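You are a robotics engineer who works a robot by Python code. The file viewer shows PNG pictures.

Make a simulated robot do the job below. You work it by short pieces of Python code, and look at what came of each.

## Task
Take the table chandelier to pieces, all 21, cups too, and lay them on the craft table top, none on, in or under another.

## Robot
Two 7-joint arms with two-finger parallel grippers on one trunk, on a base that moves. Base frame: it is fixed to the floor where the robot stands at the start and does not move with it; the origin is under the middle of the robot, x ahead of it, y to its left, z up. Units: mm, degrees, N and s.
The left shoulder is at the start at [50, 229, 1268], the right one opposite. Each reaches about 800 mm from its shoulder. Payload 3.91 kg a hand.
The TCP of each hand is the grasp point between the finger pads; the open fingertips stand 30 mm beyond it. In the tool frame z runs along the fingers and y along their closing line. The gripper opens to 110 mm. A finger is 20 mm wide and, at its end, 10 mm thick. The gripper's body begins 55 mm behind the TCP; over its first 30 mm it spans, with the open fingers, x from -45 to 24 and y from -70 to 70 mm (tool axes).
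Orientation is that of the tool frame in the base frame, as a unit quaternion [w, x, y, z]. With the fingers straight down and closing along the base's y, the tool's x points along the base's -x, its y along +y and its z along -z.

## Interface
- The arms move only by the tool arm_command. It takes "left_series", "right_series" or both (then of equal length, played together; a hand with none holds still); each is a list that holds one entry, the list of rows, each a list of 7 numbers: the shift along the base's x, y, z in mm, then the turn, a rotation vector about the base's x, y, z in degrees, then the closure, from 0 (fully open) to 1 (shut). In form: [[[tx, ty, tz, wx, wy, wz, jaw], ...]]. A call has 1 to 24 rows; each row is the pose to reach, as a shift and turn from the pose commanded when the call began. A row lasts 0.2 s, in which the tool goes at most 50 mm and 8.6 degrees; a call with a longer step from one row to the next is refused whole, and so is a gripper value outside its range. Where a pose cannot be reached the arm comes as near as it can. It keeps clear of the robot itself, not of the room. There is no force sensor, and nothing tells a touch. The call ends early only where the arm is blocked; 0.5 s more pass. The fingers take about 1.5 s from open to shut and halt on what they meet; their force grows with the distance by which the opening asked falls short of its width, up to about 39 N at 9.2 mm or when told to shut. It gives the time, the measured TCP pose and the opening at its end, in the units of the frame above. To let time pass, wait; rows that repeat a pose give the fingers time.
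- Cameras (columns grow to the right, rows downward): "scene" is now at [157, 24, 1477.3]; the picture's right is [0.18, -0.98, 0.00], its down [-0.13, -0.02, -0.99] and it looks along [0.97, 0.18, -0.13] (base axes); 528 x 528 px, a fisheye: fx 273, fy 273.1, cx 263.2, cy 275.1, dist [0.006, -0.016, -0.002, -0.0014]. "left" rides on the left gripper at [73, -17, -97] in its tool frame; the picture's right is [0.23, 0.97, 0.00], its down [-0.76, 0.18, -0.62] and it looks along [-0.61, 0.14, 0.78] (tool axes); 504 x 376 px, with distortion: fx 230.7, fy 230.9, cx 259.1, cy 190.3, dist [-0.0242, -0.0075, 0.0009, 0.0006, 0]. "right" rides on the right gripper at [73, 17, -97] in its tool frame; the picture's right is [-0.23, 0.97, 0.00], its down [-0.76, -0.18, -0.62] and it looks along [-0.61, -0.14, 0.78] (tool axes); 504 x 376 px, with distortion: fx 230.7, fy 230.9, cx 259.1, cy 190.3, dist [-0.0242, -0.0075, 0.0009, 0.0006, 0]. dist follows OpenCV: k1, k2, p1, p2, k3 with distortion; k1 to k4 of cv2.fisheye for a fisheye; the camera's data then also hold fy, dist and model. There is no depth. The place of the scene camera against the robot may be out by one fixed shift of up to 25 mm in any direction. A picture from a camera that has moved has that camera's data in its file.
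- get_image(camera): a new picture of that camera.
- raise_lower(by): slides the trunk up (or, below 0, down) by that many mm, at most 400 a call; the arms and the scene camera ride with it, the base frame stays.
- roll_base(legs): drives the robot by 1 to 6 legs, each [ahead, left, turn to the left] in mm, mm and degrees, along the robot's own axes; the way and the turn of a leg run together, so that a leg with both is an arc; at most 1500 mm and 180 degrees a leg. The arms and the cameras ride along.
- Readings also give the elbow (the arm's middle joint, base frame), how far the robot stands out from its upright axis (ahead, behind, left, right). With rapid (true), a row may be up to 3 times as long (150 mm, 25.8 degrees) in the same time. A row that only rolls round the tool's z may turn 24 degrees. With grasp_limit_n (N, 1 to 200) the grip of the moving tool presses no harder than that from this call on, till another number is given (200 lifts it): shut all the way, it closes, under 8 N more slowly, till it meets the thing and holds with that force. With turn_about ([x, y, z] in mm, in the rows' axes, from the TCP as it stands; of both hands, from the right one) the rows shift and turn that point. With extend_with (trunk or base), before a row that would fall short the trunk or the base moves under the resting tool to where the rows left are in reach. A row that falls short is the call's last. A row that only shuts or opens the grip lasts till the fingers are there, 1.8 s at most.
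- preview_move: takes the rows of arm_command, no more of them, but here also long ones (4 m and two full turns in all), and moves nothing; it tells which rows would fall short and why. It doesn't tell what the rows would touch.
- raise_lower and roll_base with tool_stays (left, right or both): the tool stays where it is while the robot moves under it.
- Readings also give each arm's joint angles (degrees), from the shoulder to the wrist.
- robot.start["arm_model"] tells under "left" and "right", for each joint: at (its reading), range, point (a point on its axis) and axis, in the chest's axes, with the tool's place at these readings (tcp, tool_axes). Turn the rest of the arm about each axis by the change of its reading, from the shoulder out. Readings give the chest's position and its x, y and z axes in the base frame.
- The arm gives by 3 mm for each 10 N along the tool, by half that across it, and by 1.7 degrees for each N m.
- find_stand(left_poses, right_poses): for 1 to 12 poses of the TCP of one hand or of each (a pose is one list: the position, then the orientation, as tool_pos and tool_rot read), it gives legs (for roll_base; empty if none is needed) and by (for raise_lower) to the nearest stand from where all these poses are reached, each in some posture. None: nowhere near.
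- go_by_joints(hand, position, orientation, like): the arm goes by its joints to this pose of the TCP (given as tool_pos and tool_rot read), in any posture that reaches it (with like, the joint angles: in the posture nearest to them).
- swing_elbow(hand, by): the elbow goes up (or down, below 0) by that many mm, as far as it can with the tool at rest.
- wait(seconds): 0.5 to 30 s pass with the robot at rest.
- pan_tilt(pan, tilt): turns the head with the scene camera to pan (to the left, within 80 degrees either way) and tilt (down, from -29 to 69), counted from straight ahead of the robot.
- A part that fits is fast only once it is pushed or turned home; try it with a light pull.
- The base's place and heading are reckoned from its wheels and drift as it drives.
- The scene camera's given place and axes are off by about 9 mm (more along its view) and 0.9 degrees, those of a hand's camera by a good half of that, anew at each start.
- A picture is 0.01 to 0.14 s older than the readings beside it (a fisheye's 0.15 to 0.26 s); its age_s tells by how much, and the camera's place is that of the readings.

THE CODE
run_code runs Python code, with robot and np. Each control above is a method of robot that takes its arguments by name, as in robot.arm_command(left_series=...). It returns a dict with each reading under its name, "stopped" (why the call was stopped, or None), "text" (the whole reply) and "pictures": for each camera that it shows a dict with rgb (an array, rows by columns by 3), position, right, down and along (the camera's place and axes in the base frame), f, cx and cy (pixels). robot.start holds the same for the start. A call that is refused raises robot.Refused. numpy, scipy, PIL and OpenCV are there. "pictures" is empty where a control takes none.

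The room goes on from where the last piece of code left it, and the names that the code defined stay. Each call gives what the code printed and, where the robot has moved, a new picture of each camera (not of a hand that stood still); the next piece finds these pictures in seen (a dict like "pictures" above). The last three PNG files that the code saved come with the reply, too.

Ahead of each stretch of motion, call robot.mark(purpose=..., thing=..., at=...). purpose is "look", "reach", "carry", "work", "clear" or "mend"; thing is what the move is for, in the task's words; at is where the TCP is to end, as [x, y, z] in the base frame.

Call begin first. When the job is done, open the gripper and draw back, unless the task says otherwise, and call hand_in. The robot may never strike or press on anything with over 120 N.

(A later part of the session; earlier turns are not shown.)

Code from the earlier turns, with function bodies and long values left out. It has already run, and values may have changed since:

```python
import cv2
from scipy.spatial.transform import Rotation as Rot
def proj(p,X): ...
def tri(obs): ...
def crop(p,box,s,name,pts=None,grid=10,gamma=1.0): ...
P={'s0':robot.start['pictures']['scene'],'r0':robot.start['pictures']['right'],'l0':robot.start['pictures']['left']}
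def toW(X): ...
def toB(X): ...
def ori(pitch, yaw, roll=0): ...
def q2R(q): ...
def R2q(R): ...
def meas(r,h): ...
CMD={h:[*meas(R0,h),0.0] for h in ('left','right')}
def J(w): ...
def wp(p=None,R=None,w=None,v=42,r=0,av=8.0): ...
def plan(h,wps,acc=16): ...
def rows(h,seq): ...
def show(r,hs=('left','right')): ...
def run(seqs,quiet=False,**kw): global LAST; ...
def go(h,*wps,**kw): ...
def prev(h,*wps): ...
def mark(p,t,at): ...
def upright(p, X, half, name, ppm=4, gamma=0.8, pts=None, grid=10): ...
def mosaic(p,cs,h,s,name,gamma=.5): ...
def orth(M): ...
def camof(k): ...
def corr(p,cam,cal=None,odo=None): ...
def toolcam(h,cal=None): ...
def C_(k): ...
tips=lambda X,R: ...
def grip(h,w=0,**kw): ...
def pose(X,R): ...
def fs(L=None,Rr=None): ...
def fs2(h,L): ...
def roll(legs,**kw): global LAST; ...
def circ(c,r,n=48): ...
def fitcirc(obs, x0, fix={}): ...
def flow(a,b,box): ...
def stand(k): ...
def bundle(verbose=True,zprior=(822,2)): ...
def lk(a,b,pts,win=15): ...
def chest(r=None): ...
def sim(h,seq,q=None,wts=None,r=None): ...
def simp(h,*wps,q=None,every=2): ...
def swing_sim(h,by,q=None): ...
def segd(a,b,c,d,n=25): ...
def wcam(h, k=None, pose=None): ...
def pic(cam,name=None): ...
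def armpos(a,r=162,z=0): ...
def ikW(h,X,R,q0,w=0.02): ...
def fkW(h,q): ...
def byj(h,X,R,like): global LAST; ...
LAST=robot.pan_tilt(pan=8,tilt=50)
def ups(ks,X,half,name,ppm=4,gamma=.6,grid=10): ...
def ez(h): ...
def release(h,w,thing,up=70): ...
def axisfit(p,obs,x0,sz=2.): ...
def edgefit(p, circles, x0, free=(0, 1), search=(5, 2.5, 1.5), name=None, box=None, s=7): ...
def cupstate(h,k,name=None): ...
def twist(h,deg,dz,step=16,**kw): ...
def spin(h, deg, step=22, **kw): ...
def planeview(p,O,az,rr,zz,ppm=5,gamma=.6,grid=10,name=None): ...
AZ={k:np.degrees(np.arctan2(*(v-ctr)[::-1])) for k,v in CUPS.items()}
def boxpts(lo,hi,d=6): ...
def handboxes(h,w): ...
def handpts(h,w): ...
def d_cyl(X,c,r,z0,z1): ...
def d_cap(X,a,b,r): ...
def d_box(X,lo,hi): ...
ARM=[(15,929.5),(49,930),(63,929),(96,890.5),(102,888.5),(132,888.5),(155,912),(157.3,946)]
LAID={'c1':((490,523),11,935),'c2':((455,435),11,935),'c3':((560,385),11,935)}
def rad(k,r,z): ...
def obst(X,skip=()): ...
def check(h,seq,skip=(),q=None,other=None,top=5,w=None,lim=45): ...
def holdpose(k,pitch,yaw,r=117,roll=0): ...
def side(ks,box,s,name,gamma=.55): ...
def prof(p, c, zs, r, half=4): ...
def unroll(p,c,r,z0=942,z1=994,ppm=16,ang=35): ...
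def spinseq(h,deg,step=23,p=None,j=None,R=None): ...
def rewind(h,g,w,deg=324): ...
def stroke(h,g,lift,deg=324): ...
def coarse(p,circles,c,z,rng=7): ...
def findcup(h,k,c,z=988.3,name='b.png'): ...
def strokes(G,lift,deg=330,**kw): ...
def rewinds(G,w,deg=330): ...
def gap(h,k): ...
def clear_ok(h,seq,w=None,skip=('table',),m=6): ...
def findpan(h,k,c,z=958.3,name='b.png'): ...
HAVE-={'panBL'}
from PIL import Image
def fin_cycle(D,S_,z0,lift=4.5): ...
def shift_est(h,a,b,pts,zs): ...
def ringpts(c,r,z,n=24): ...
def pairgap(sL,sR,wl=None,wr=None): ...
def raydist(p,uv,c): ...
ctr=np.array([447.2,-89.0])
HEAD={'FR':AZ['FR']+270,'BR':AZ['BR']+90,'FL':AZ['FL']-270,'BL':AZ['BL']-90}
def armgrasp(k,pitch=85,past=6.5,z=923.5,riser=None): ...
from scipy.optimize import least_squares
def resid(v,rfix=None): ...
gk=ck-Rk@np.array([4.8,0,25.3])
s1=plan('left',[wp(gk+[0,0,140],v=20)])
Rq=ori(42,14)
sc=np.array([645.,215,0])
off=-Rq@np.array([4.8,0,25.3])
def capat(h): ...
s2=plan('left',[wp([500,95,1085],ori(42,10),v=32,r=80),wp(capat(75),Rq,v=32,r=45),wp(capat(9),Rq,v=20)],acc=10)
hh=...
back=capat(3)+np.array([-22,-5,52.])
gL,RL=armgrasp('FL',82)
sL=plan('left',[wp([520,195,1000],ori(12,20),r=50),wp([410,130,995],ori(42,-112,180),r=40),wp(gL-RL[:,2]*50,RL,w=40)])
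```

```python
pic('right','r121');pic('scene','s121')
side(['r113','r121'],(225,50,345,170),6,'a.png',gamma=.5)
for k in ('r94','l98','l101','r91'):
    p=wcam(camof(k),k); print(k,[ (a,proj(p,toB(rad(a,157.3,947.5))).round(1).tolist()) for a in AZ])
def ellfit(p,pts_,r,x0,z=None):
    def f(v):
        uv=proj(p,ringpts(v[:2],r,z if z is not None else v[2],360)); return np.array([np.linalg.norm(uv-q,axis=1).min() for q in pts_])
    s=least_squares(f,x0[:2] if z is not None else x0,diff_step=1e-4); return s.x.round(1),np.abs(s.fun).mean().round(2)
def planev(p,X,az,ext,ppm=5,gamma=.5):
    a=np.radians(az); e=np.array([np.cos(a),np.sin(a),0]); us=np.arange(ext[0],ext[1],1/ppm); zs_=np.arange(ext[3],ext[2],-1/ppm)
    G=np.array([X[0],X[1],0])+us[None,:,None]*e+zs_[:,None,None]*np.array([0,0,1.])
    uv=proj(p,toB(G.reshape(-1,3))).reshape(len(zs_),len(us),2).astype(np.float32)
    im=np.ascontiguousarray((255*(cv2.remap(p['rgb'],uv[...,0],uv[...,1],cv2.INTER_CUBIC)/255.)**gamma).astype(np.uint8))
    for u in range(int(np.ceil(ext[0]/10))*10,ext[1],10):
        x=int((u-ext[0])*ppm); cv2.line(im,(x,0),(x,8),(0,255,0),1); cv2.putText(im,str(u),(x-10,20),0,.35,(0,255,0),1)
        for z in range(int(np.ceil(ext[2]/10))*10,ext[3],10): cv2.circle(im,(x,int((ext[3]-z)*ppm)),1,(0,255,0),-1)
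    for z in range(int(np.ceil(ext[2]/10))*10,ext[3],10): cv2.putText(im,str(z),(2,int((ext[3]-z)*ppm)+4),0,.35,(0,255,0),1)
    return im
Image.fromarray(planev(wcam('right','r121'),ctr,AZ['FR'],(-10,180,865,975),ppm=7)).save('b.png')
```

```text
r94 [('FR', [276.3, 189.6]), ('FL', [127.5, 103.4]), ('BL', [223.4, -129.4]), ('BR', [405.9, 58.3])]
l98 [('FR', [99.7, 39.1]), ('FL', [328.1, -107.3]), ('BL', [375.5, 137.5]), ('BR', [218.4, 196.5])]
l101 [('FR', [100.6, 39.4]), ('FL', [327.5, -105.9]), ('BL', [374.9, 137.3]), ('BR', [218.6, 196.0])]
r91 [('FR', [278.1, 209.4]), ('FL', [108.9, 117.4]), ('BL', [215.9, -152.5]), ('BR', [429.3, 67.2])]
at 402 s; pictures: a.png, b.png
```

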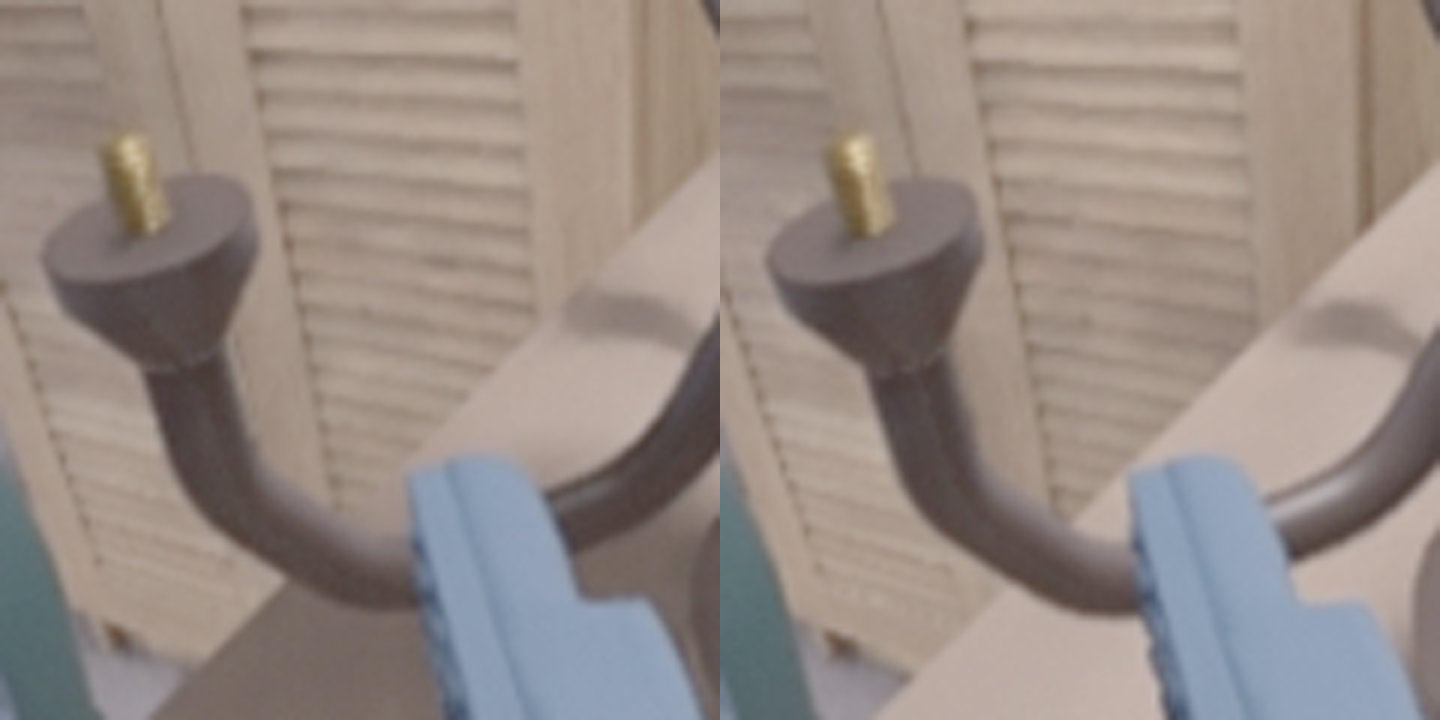

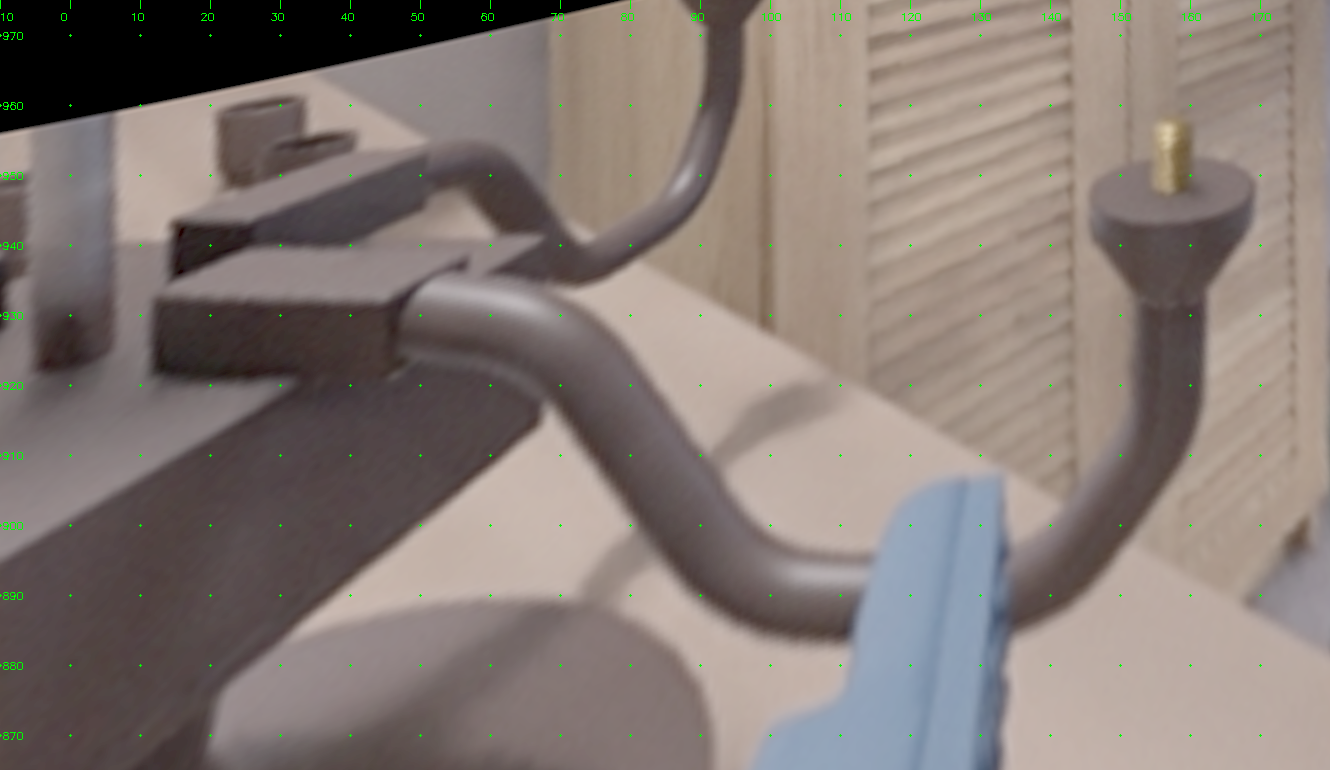

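```python
im=[]
for k,a in (('l98','FR'),('l98','BL'),('l98','BR'),('r94','FL'),('r94','BR')):
    p=wcam(camof(k),k); c=rad(a,157.3,948); us=np.arange(-22,22,1/6.)
    G=np.stack(np.broadcast_arrays(c[0]-us[:,None],c[1]-us[None,:],948.),-1)
    uv=proj(p,toB(G.reshape(-1,3))).reshape(len(us),len(us),2).astype(np.float32)
    t=np.ascontiguousarray((255*(cv2.remap(p['rgb'],uv[...,0],uv[...,1],cv2.INTER_CUBIC)/255.)**.6).astype(np.uint8))
    cv2.circle(t,(132,132),69,(0,255,0),1); cv2.circle(t,(132,132),1,(0,255,0),-1); cv2.putText(t,k+a,(5,15),0,.5,(0,255,0),1); im.append(t); print(k,a,c.round(1))
Image.fromarray(np.hstack(im)).save('a.png')
crop(P['r121'],(225,62,280,120),16,'b.png',gamma=.5,grid=5)
```

```text
l98 FR [ 353.6 -215.4  948. ]
l98 BL [540.5  37.6 948. ]
l98 BR [ 571.8 -185.   948. ]
r94 FL [322.2   6.5 948. ]
r94 BR [ 571.8 -185.   948. ]
at 402 s; pictures: a.png, b.png
```

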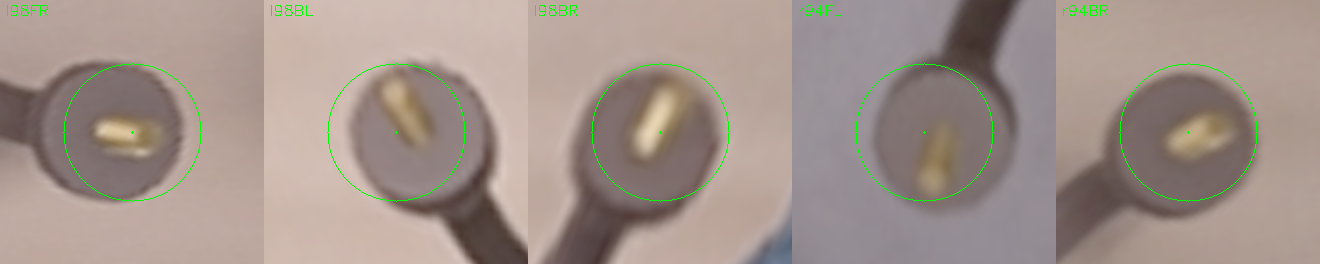

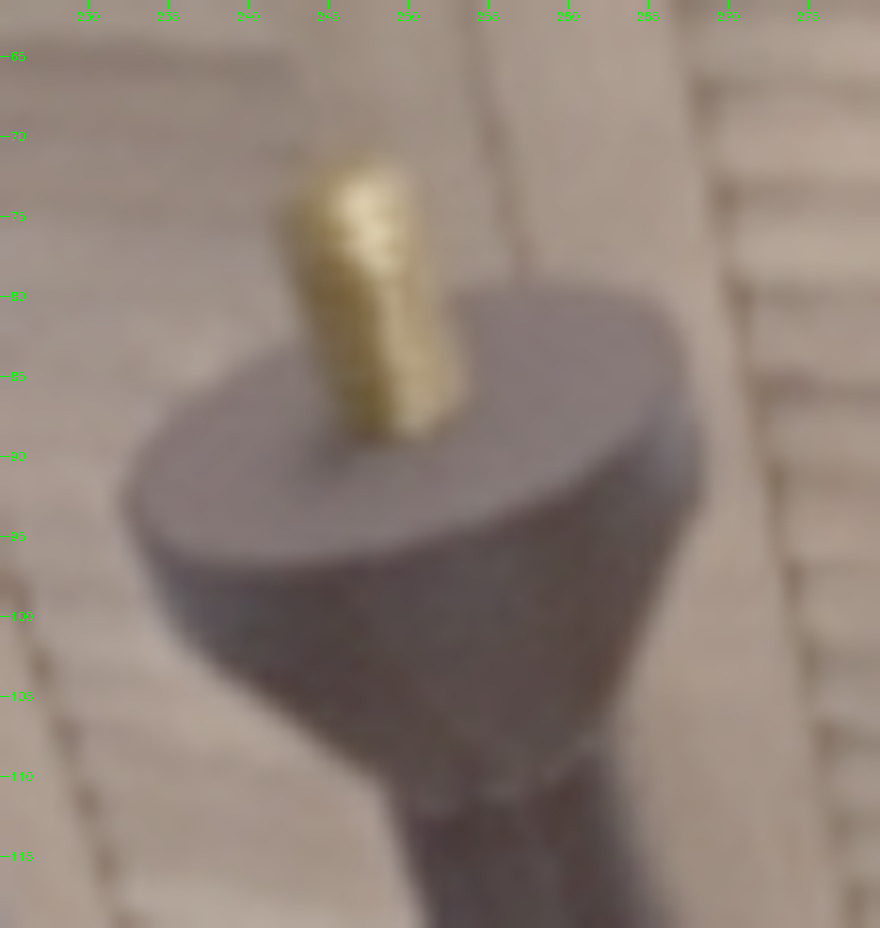

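```python
ris=np.array([353.3,-214.6,924.0]); g,Rg=armgrasp('FR',82,past=7,riser=ris)
mark('reach','near right arm of the chandelier',g)
go('right',wp(g-Rg[:,2]*8,Rg,v=20,w=32))
pic('right','r122')
a=wcam('right','r121'); b=wcam('right','r122')
c=ris[:2]
pts_=np.vstack([proj(b,ringpts(c,11.5,947.5,36)),proj(b,ringpts(c,5,934.5,18)),proj(b,ringpts(c,2.5,956,10))])
crop(P['r122'],(210,80,310,190),9,'a.png',pts=pts_,gamma=.5,grid=5)
```

```text
right W [ 372.1 -237.1  929.5] err [-0.1  1.6  1.2] rot err [ 0.2 -0.3 -0. ] w 31.7 q [ 45.  25. -69.  57. 136. -93.  68.] elb [ 244. -518. 1075.]
t 403.2 chest 1273.7 stopped None
at 403 s; pictures: scene, right, a.png
```

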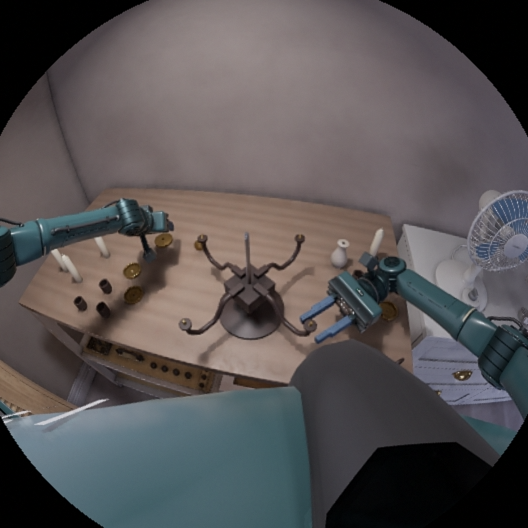

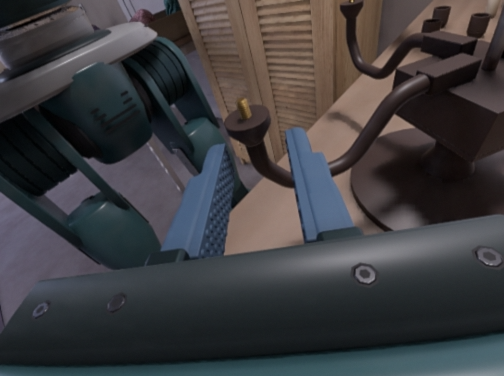

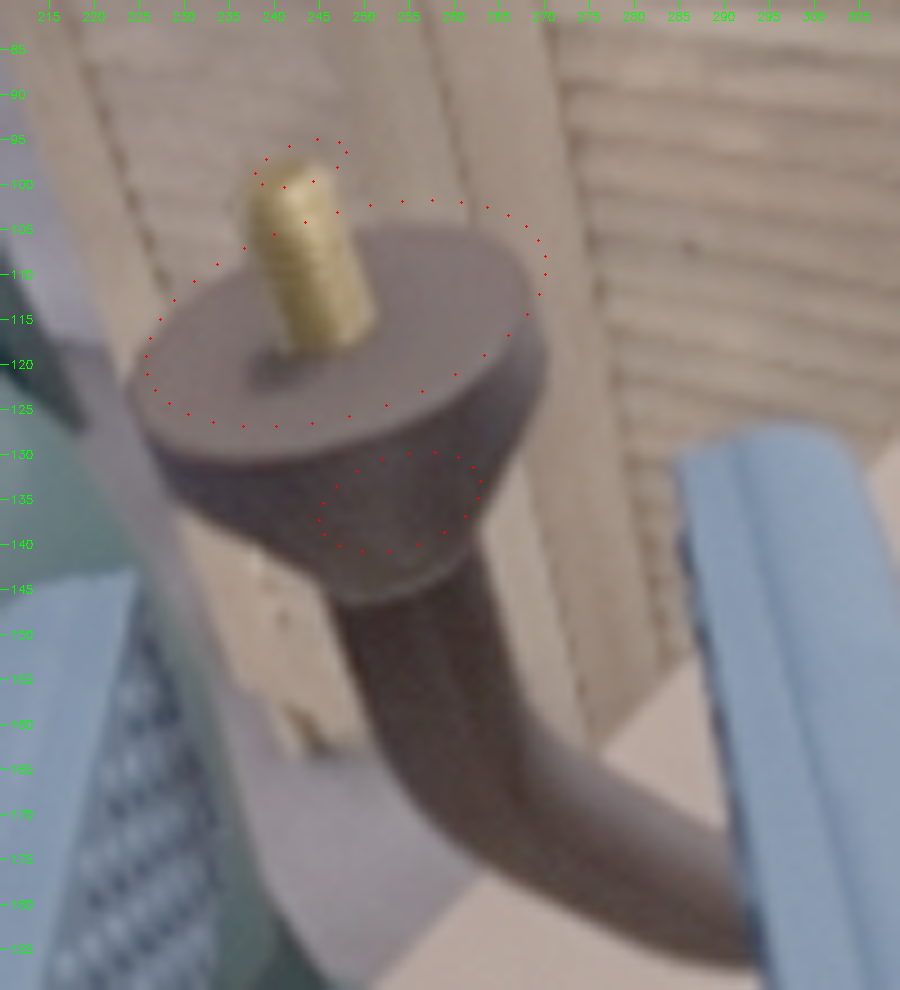

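```python
X,res=tri([(a,(249.5,87.9)),(b,(246.2,117.6))]); print(toW(X).round(1),res)
e1=np.array([(232,92.3),(234,95.5),(240,96.8),(247,96.2),(255,94),(262,90.3),(266.5,86),(267,83),(264,80),(258,79),(253,79.5),(243,82.6),(236,86.6)])
e2=np.array([(223.6,123),(226.5,128.3),(235,131),(245,130),(255,127),(263,121.5),(268,115.5),(268.3,111),(264,106.3),(256,104.3),(249,104.8),(236,109),(228,114.5)])
for r in (11,11.5,12): print(r,ellfit(a,e1,r,[353,-214,947]),ellfit(b,e2,r,[353,-214,947]))
Xt=toW(X)
def toolof(h,k,X): X0,R0=P[k]['cmd']; return (np.array(X)-X0)@R0
print(toolof('right','r122',Xt))
Image.fromarray(planev(b,Xt,AZ['FR'],(-40,25,880,965),ppm=10)).save('b.png')
```

```text
[ 364.  -226.4  954.2] [array([0.2, 0. ]), array([-0.2, -0. ])]
11 (array([ 358. , -220.3,  950.9]), np.float64(0.2)) (array([ 357.3, -220.2,  949.7]), np.float64(0.29))
11.5 (array([ 353.7, -215.9,  948.4]), np.float64(0.18)) (array([ 354.8, -217.9,  947.9]), np.float64(0.24))
12 (array([ 351.1, -213.4,  947. ]), np.float64(0.12)) (array([ 350.5, -213.9,  944.8]), np.float64(0.3))
[27.7  1.1 11.1]
at 403 s; pictures: b.png
```

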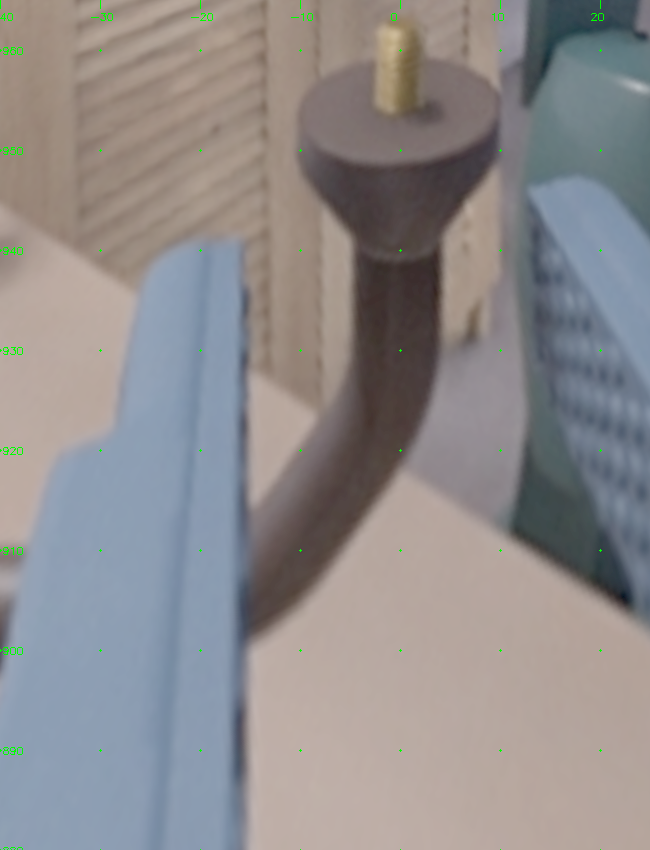

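```python
def avgscene(name,n=6):
    ps=[pic('scene') for _ in range(n)]; p=ps[0]; p['rgb']=np.mean([q['rgb'] for q in ps],0).astype(np.uint8); P[name]=p; return p
avgscene('s122'); S=C_('s122')
def fingerpts(h,w):
    X0,R0,_=CMD[h]; L=[]
    for sg in (1,-1):
        for x in (10,-10):
            for y in (0,10): L.append([x,sg*(w/2+y),30])
            L.append([x,sg*(w/2+16),8]); L.append([x,sg*(w/2+10),8])
    return X0+np.array(L)@R0.T
fp=fingerpts('right',31.7)
pts_=np.vstack([proj(S,toB(fp)),proj(S,ringpts((354.8,-217.9),11.5,947.9,16))])
crop(P['s122'],(292,305,335,348),22,'a.png',pts=pts_,gamma=.6,grid=5)
print(proj(S,toB(fp)).round(1))
```

```text
[[302.5 321. ]
 [299.4 317. ]
 [307.4 308.6]
 [309.3 311. ]
 [302.4 325.6]
 [299.5 321.6]
 [307.2 313.5]
 [309.  315.8]
 [312.4 334.3]
 [315.7 338.6]
 [327.7 334.6]
 [325.7 332. ]
 [312.  338.4]
 [315.1 342.6]
 [326.7 338.7]
 [324.8 336.3]]
at 403 s; pictures: a.png
```

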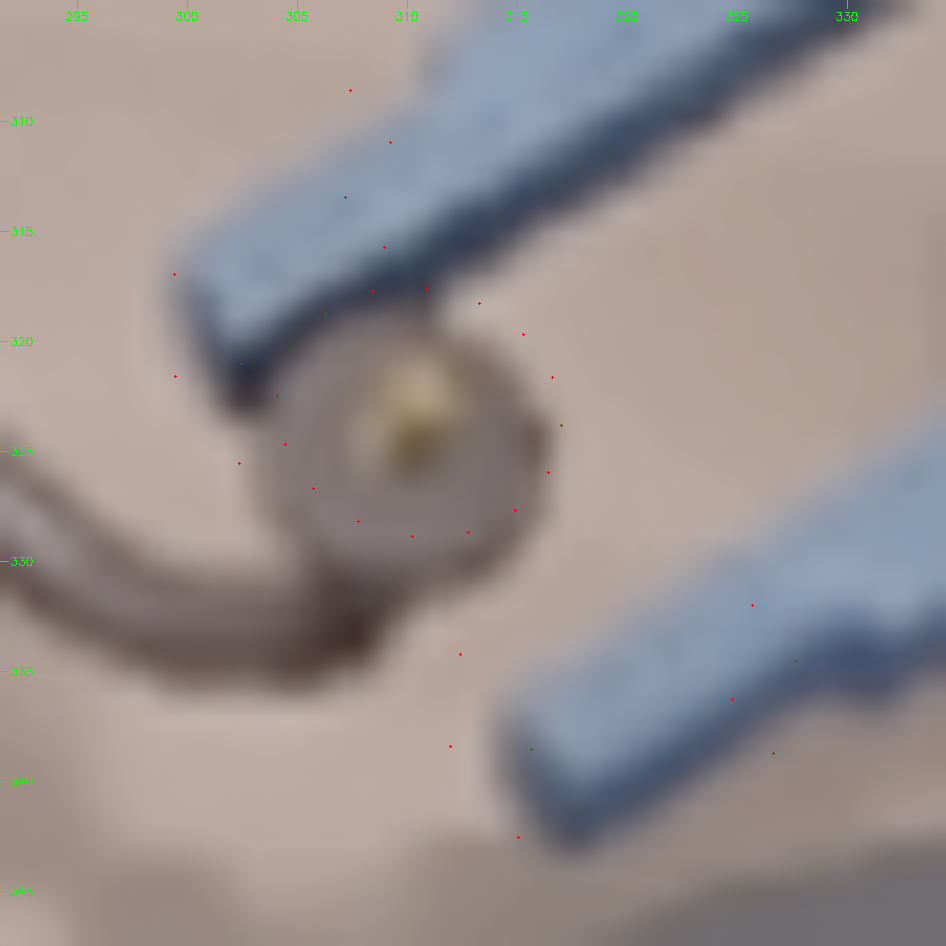

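```python
import time
print({k:v for k,v in P['s122'].items() if k in('age_s',)},{k:v for k,v in P['r122'].items() if k in('age_s',)})
time.sleep(.6)
avgscene('s123'); S=C_('s123'); pic('right','r123')
r_=robot.get_image(camera='right'); print(r_.get('time'),r_.get('right_width'))
crop(P['s123'],(292,305,335,348),22,'a.png',pts=pts_,gamma=.6,grid=5)
print(lk('r122','r123',[(243,100),(262,108),(226,125),(350,10),(430,70)]).round(2))
```

```text
{'age_s': 0.171} {'age_s': 0.038}
None None
[[-0.  -0. ]
 [-0.  -0.2]
 [-0.  -0. ]
 [-0.  -0. ]
 [-0.  -0. ]]
at 403 s; pictures: a.png
```

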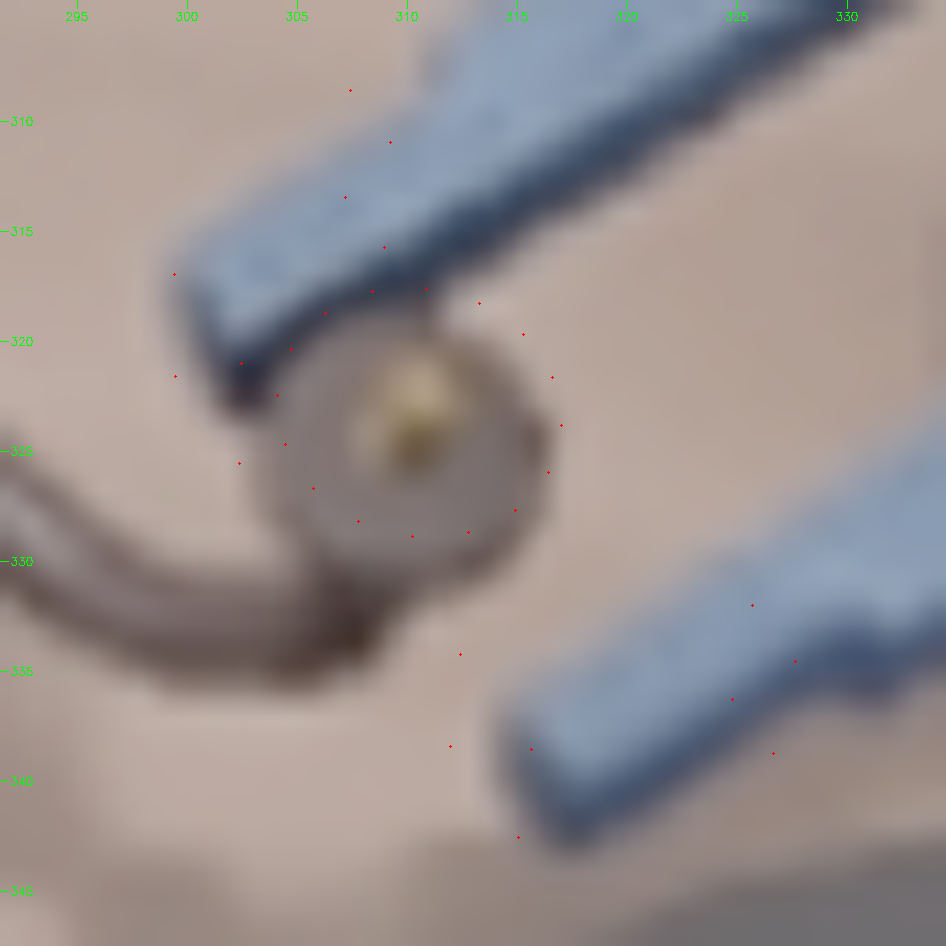

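```python
ris=np.array([352.6,-215.4,923.2]); g,Rg=armgrasp('FR',82,past=7.5,riser=ris)
run({'right':[[g,Rg,J(24)],[g,Rg,1.0]]})
pic('right','r124'); avgscene('s124')
print(LAST['right_width'])
if 6<LAST['right_width']<14:
    mark('carry','near right arm of the chandelier',[330,-250,853])
    go('right',wp(g+[0,0,9],v=8))
pic('right','r125'); avgscene('s125')
side(['r124','r125'],(200,20,504,230),2.4,'a.png',gamma=.5)
side(['s124','s125'],(235,270,345,350),6,'b.png',gamma=.6)
```

```text
right W [ 367.  -231.5  928.6] err [0.7 1.4 2.3] rot err [ 1.1 -0.6 -0.3] w 12.4 q [ 44.  25. -69.  59. 136. -92.  68.] elb [ 242. -516. 1072.]
t 404.0 chest 1273.7 stopped None
12.4
right W [ 368.  -231.6  933. ] err [ 1.7  1.3 -2.3] rot err [ 0.4 -0.7 -0.5] w 11.7 q [ 45.  26. -68.  61. 136. -91.  69.] elb [ 243. -523. 1071.]
t 404.8 chest 1273.2 stopped None
at 405 s; pictures: scene, right, a.png, b.png
```

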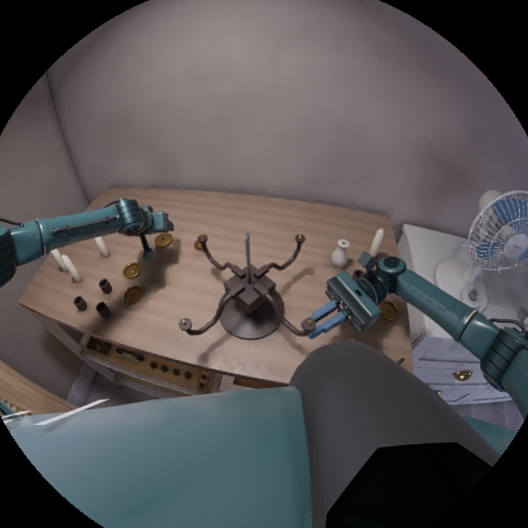

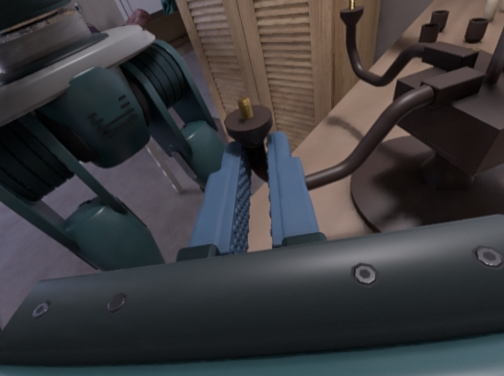

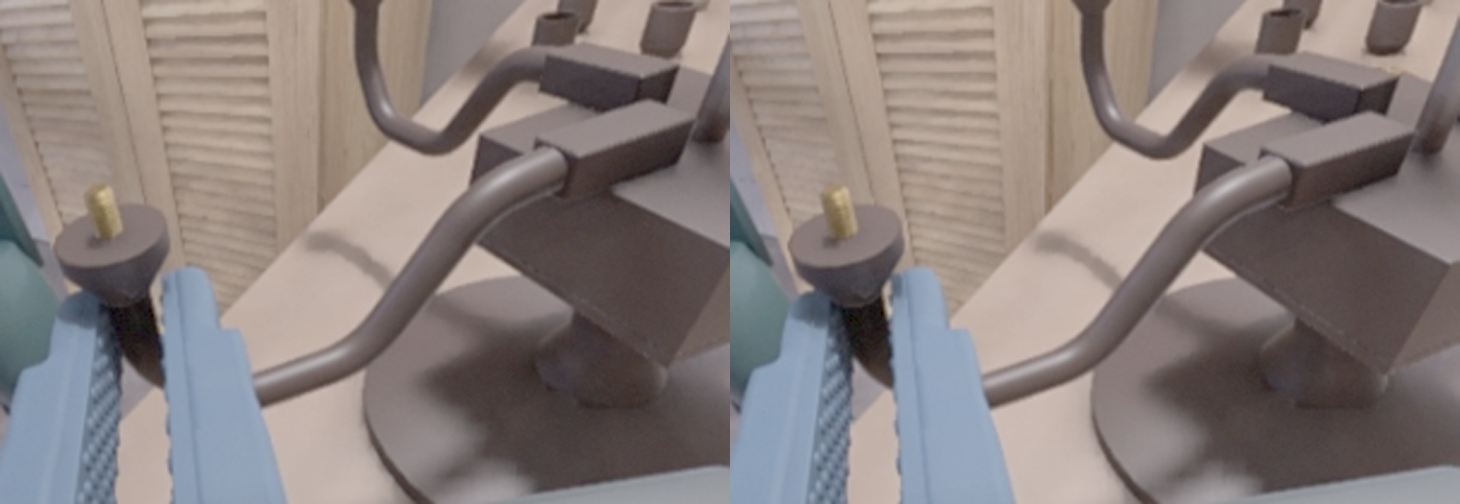

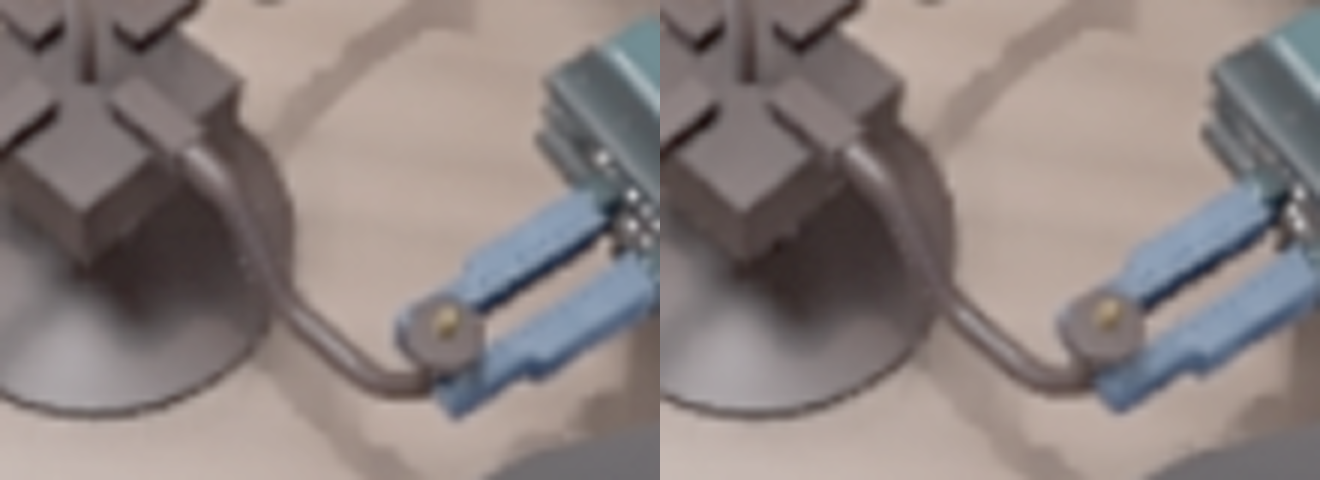

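```python
def axes(k):
    a=np.radians(AZ[k]); n=-np.array([np.cos(a),np.sin(a),0]); ax=np.cross(n,[0,0,1.])  # +angle about ax lifts the inner end
    return n,ax
def tilted(k,g,R,ris,deg,dz):
    n,ax=axes(k); Q=Rot.from_rotvec(np.radians(deg)*ax).as_matrix(); return ris+[0,0,dz]+Q@(g-ris),Q@R
n,ax=axes('FR'); print(Rot.from_rotvec(.1*ax).apply(n))
mark('work','near right arm of the chandelier',g+[0,0,10])
run({'right':[[*tilted('FR',g,Rg,ris,d,z),1.0] for d,z in ((1.5,8.5),(3,8.5),(4.8,9))]})
pic('right','r126'); avgscene('s126')
side(['r124','r125','r126'],(330,20,504,170),2.8,'a.png',gamma=.5)
```

```text
[0.6 0.8 0.1]
right W [ 366.9 -232.8  933.8] err [ 0.7  0.4 -1. ] rot err [-0.5  0.5 -0.3] w 11.6 q [ 44.  25. -68.  60. 136. -92.  66.] elb [ 240. -520. 1071.]
t 405.9 chest 1273.4 stopped None
at 406 s; pictures: scene, right, a.png
```

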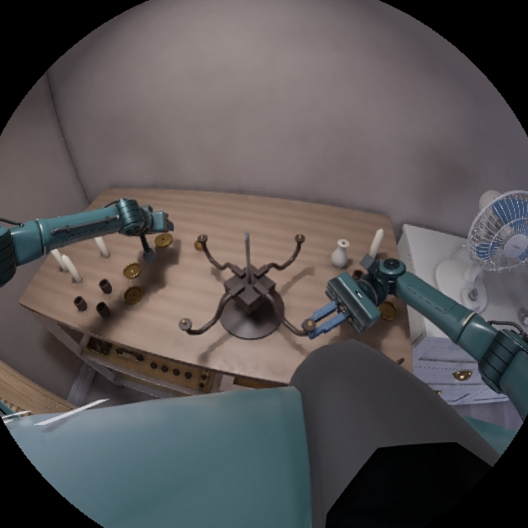

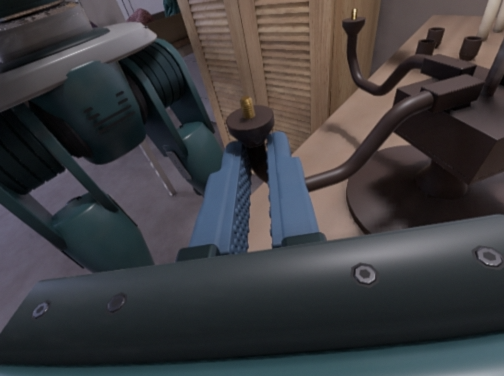

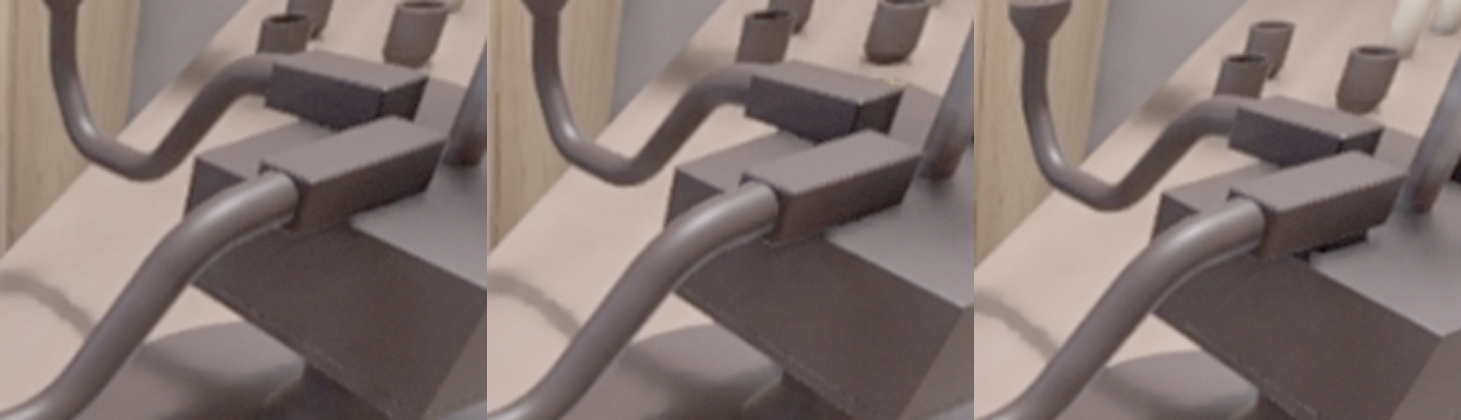

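```python
go('right',wp(*tilted('FR',g,Rg,ris,5.2,19),v=8))
pic('right','r127'); avgscene('s127')
side(['r126','r127'],(350,20,504,170),4.5,'a.png',gamma=.5)
```

```text
right W [ 366.9 -231.5  946.6] err [0.7 1.7 1.8] rot err [-0.3  0.   0. ] w 11.8 q [ 45.  27. -69.  62. 138. -91.  66.] elb [ 245. -526. 1078.]
t 406.9 chest 1273.5 stopped None
at 407 s; pictures: scene, right, a.png
```

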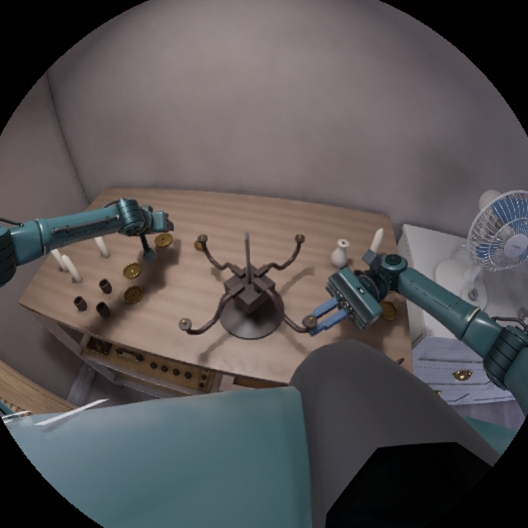

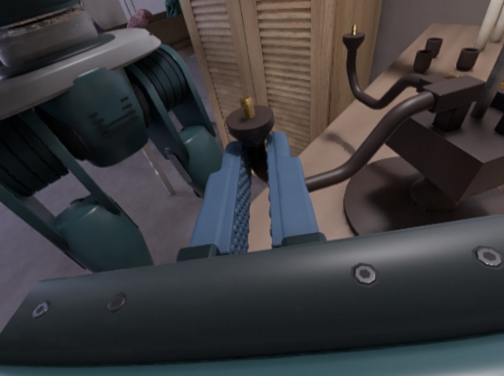

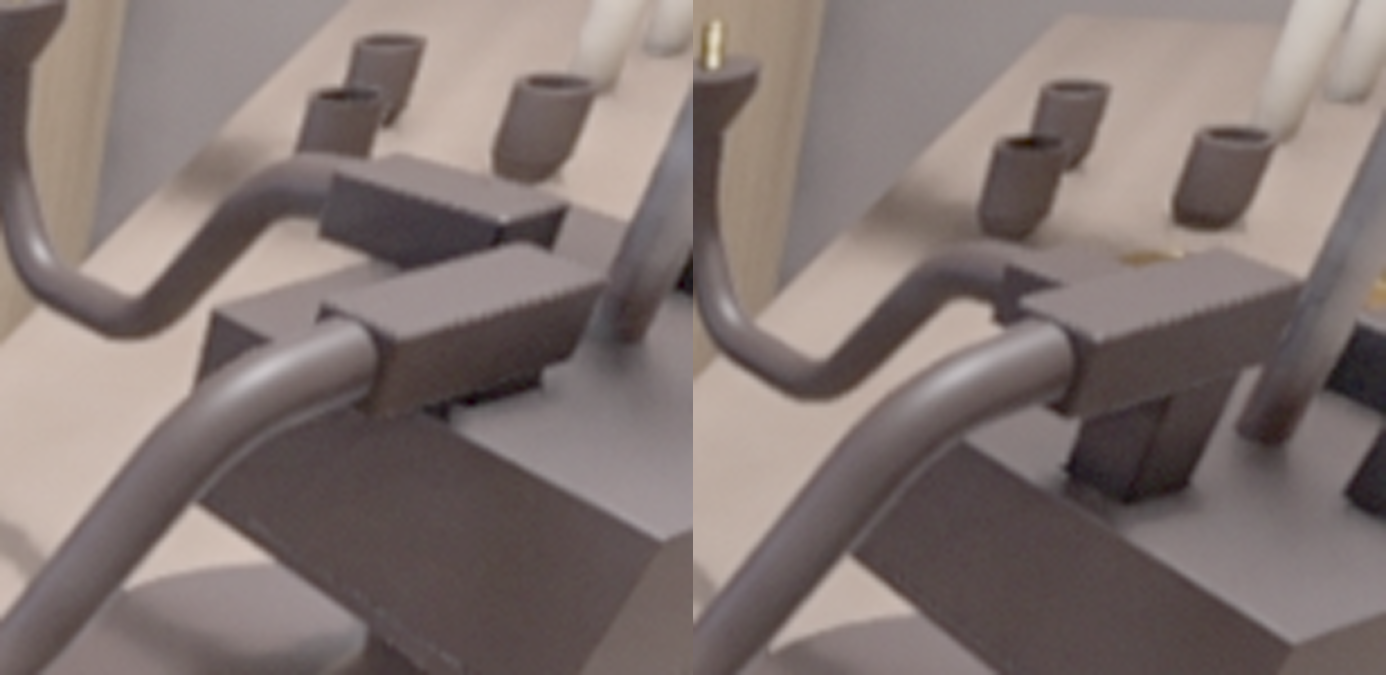

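```python
mark('carry','near right arm of the chandelier',[330,-250,853])
go('right',wp(*tilted('FR',g,Rg,ris,5.2,47),v=12))
pic('right','r128'); avgscene('s128')
side(['r127','r128'],(350,20,504,190),4.5,'a.png',gamma=.5)
Image.fromarray(planev(wcam('right','r128'),ris,AZ['FR'],(-165,25,915,1015),ppm=7)).save('b.png')
crop(P['s128'],(225,255,345,345),8,'c.png',gamma=.6)
```

```text
right W [ 367.6 -232.1  973.3] err [1.4 1.1 0.5] rot err [-0.3  0.   0. ] w 11.8 q [ 46.  29. -68.  68. 138. -89.  70.] elb [ 239. -540. 1085.]
t 407.8 chest 1273.5 stopped None
at 408 s; pictures: scene, right, a.png, b.png, c.png
```

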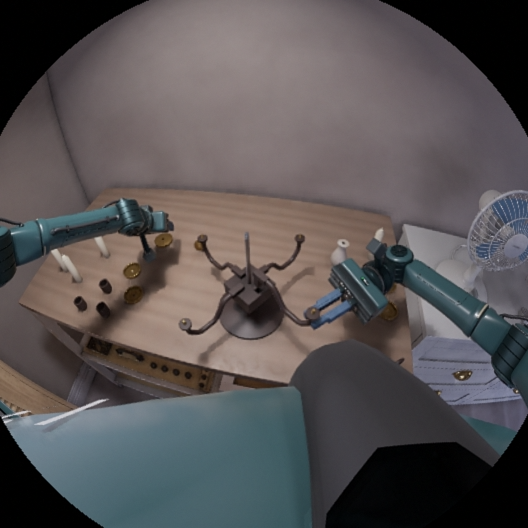

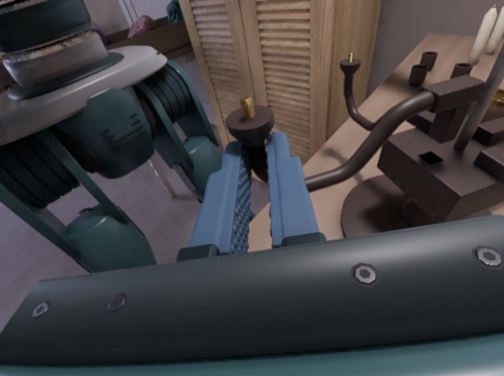

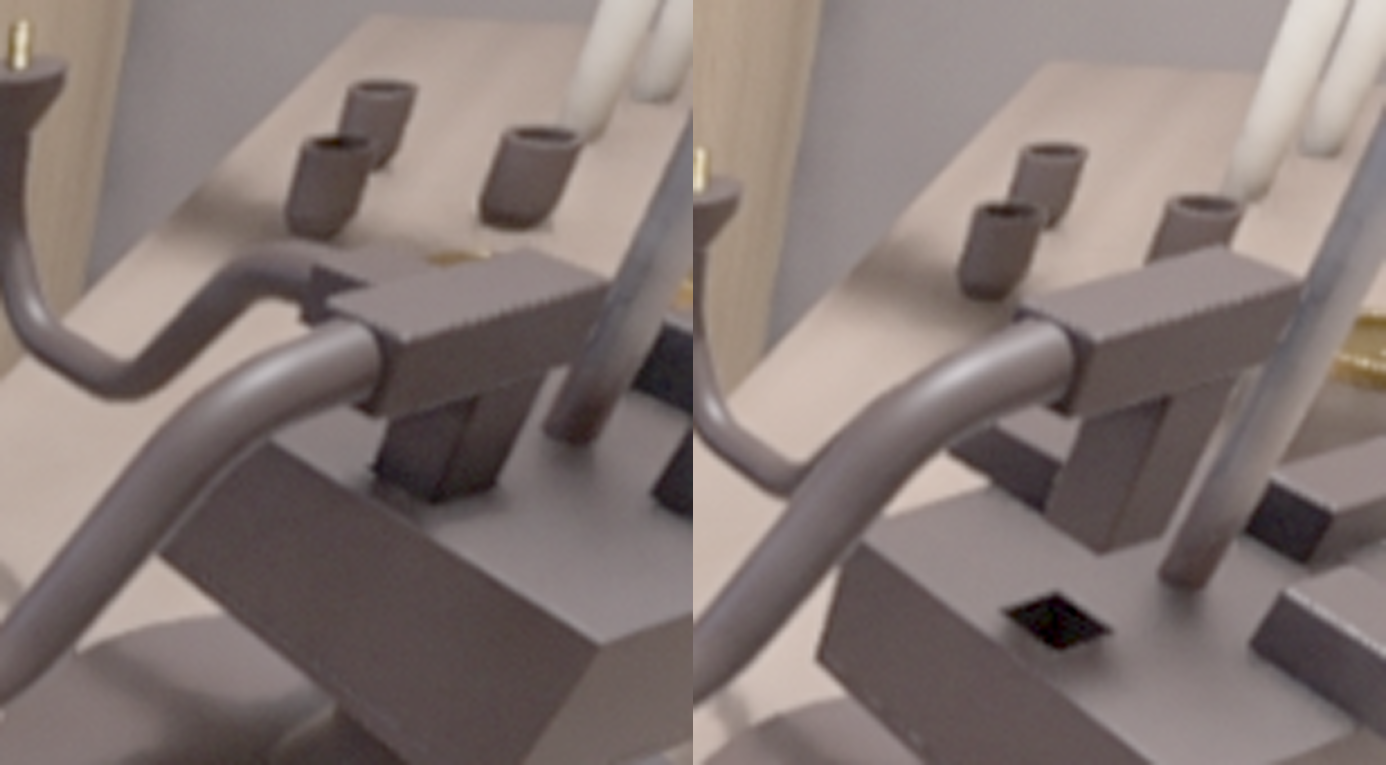

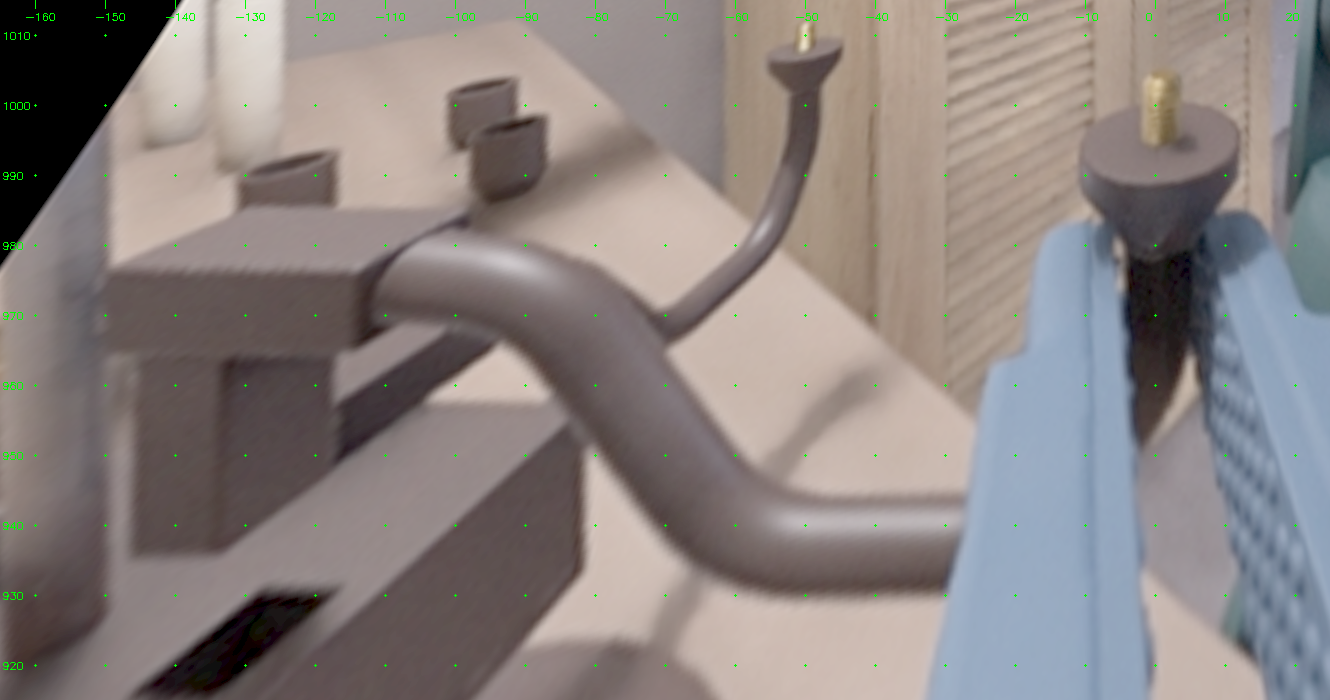

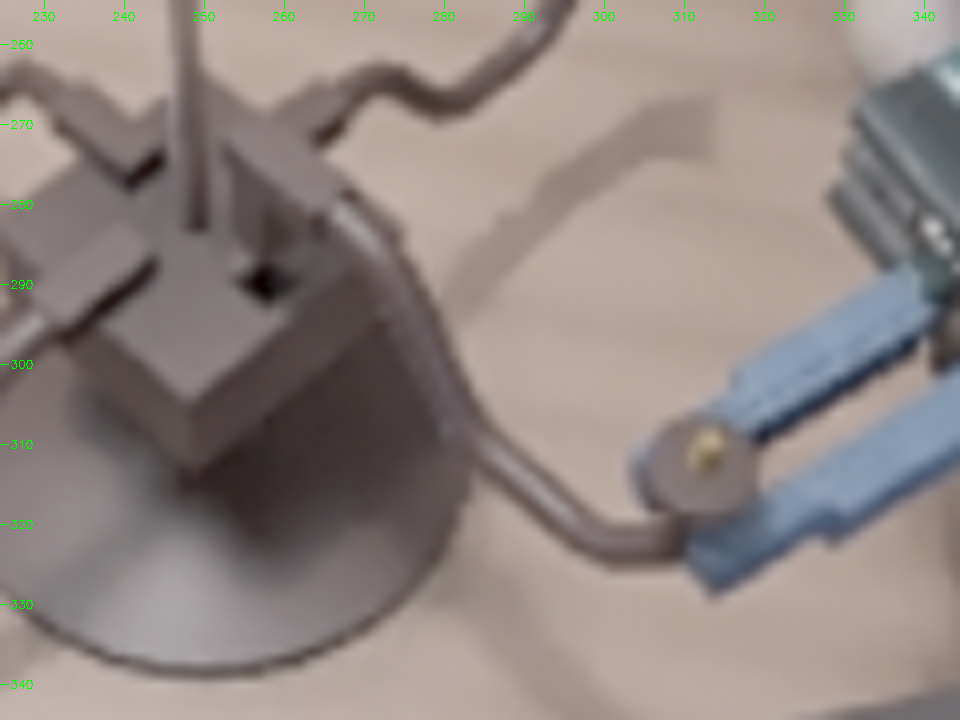

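```python
def armpts():
    L=[]
    C=np.array([(157.3-r,z-923.2) for r,z in ARM[1:]])
    for a_,b_ in zip(C,C[1:]):
        for s in np.linspace(0,1,6): L.append([*(a_+(b_-a_)*s),0,5])
    for v in (108,125,143):
        for u in (0,13):
            for m in (-6,6): L.append([v,u,m,0])
    for v in (125,137):
        for m in (-6,6): L+= [[v,-29,m,0],[v,-14,m,0]]
    for t in np.linspace(0,2*np.pi,16,endpoint=False):
        for u in (20,23.5): L.append([11.7*np.cos(t),u,11.7*np.sin(t),0])
    L.append([0,31,0,2.5]); return np.array(L)
AP=armpts()
SG={'FR':-1,'BL':-1,'BR':1,'FL':1}   # inward = normal heading + SG*90
def armR(k,psi,th,dip=0):
    a=np.radians(psi); m=np.array([np.cos(a),np.sin(a),0]); z=np.array([0,0,1.]); v=SG[k]*np.cross(z,m); t=np.radians(th)
    A=np.c_[v,z*np.cos(t)+m*np.sin(t),m*np.cos(t)-z*np.sin(t)]
    return Rot.from_rotvec(np.radians(dip)*np.cross(z,v)).as_matrix()@A      # dip>0 lowers the inner end
def sethold(h,k,O):
    psi0=AZ[k]+180-SG[k]*90; A=armR(k,psi0,0); X,R,_=CMD[h]; return dict(h=h,k=k,p=A.T@(X-O),R=A.T@R,psi0=(psi0+180)%360-180,O=np.array(O))
def lowest(H,A,w=12):
    hp,nm=handpts(H['h'],w); F=(H['p']+hp@H['R'].T)@A.T
    return ((AP[:,:3]@A.T)[:,2]-AP[:,3]).min(),F[:,2].min()
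def armwp(H,xy,psi,th,z=None,c=None,dip=0,zt=820.5,**kw):
    A=armR(H['k'],psi,th,dip)
    if z is None: z=zt+c-min(lowest(H,A))
    return wp(np.array([xy[0],xy[1],z])+A@H['p'],A@H['R'],**kw)
def heldpts(H,X,R): A=R@H['R'].T; return X-A@H['p']+AP[:,:3]@A.T
def heldcheck(H,seq,top=6):
    best={}
    for i,(X,R,j) in enumerate(seq):
        for k,v in obst(heldpts(H,X,R)).items():
            v=(v-AP[:,3]).min()
            if k not in best or v<best[k][0]: best[k]=(round(float(v),1),i)
    print('held',sorted(best.items(),key=lambda kv:kv[1][0])[:top])
HAVE.discard('armFR'); ZT=820.5
H=sethold('right','FR',ris+[0,0,47]); print(H['psi0'])
for th in (0,30,60,80,86.5,90): print(th,np.round(lowest(H,armR('FR',88,th,1.1 if th>70 else 0)),1))
def laypath(H,pre,xy,psi,zt=820.5,c_end=3):
    a=np.radians(psi); m=np.array([np.cos(a),np.sin(a)]); W=list(pre)
    for th,c in ((30,22),(45,9),(60,6),(74,5),(86.5,c_end)):
        W.append(armwp(H,np.array(xy)-m*34*(1-np.sin(np.radians(th))),psi,th,c=c,dip=1.1*th/86.5,zt=zt,v=22,av=6.5,r=8))
    return plan(H['h'],W,acc=12)
xy=(330,-233)
seq=laypath(H,[armwp(H,(336,-234),120,3,z=968,v=25,av=6.5,r=20),armwp(H,(330,-250),96,14,z=925,v=25,av=6.5,r=20)],xy,88)
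check('right',seq,w=12,top=6); heldcheck(H,seq)
print([round(float((heldpts(H,X,R)[:,2]-AP[:,3]).min()-ZT),1) for X,R,j in seq])
print(robot.preview_move(right_series=rows('right',seq))['text'][:400] if len(seq)<=24 else len(seq))
```

```text
143.47467141195932
0 [-39.7 -41.8]
30 [-35.1 -15.7]
60 [-22.4 -14.9]
80 [-13.6 -11.9]
86.5 [-10.5 -12.1]
90 [-11.7 -12.6]
right 21 rows; ik err 0.2 limit margin [90. 47. 63. 25. 25. 22.  3.] end q [ 38.  24. -81. 110.  26. -93. 169.] elb [ 216. -514. 1047.] wr [ 276. -219. 1041.]
    [('table', 3.0, 'f-', 20)]
held [('table', (4.7, 20)), ('rod', (11.8, 0)), ('hub', (16.0, 2)), ('armBR', (18.9, 0)), ('armFL', (22.6, 0)), ('armBL', (32.5, 0))]
[109.6, 109.0, 108.2, 105.3, 99.3, 90.7, 80.8, 70.9, 58.6, 43.1, 28.0, 18.6, 13.1, 9.1, 7.1, 6.2, 5.6, 5.4, 4.8, 4.7, 4.7]
every row is in reach
at 408 s; pictures: scene
```

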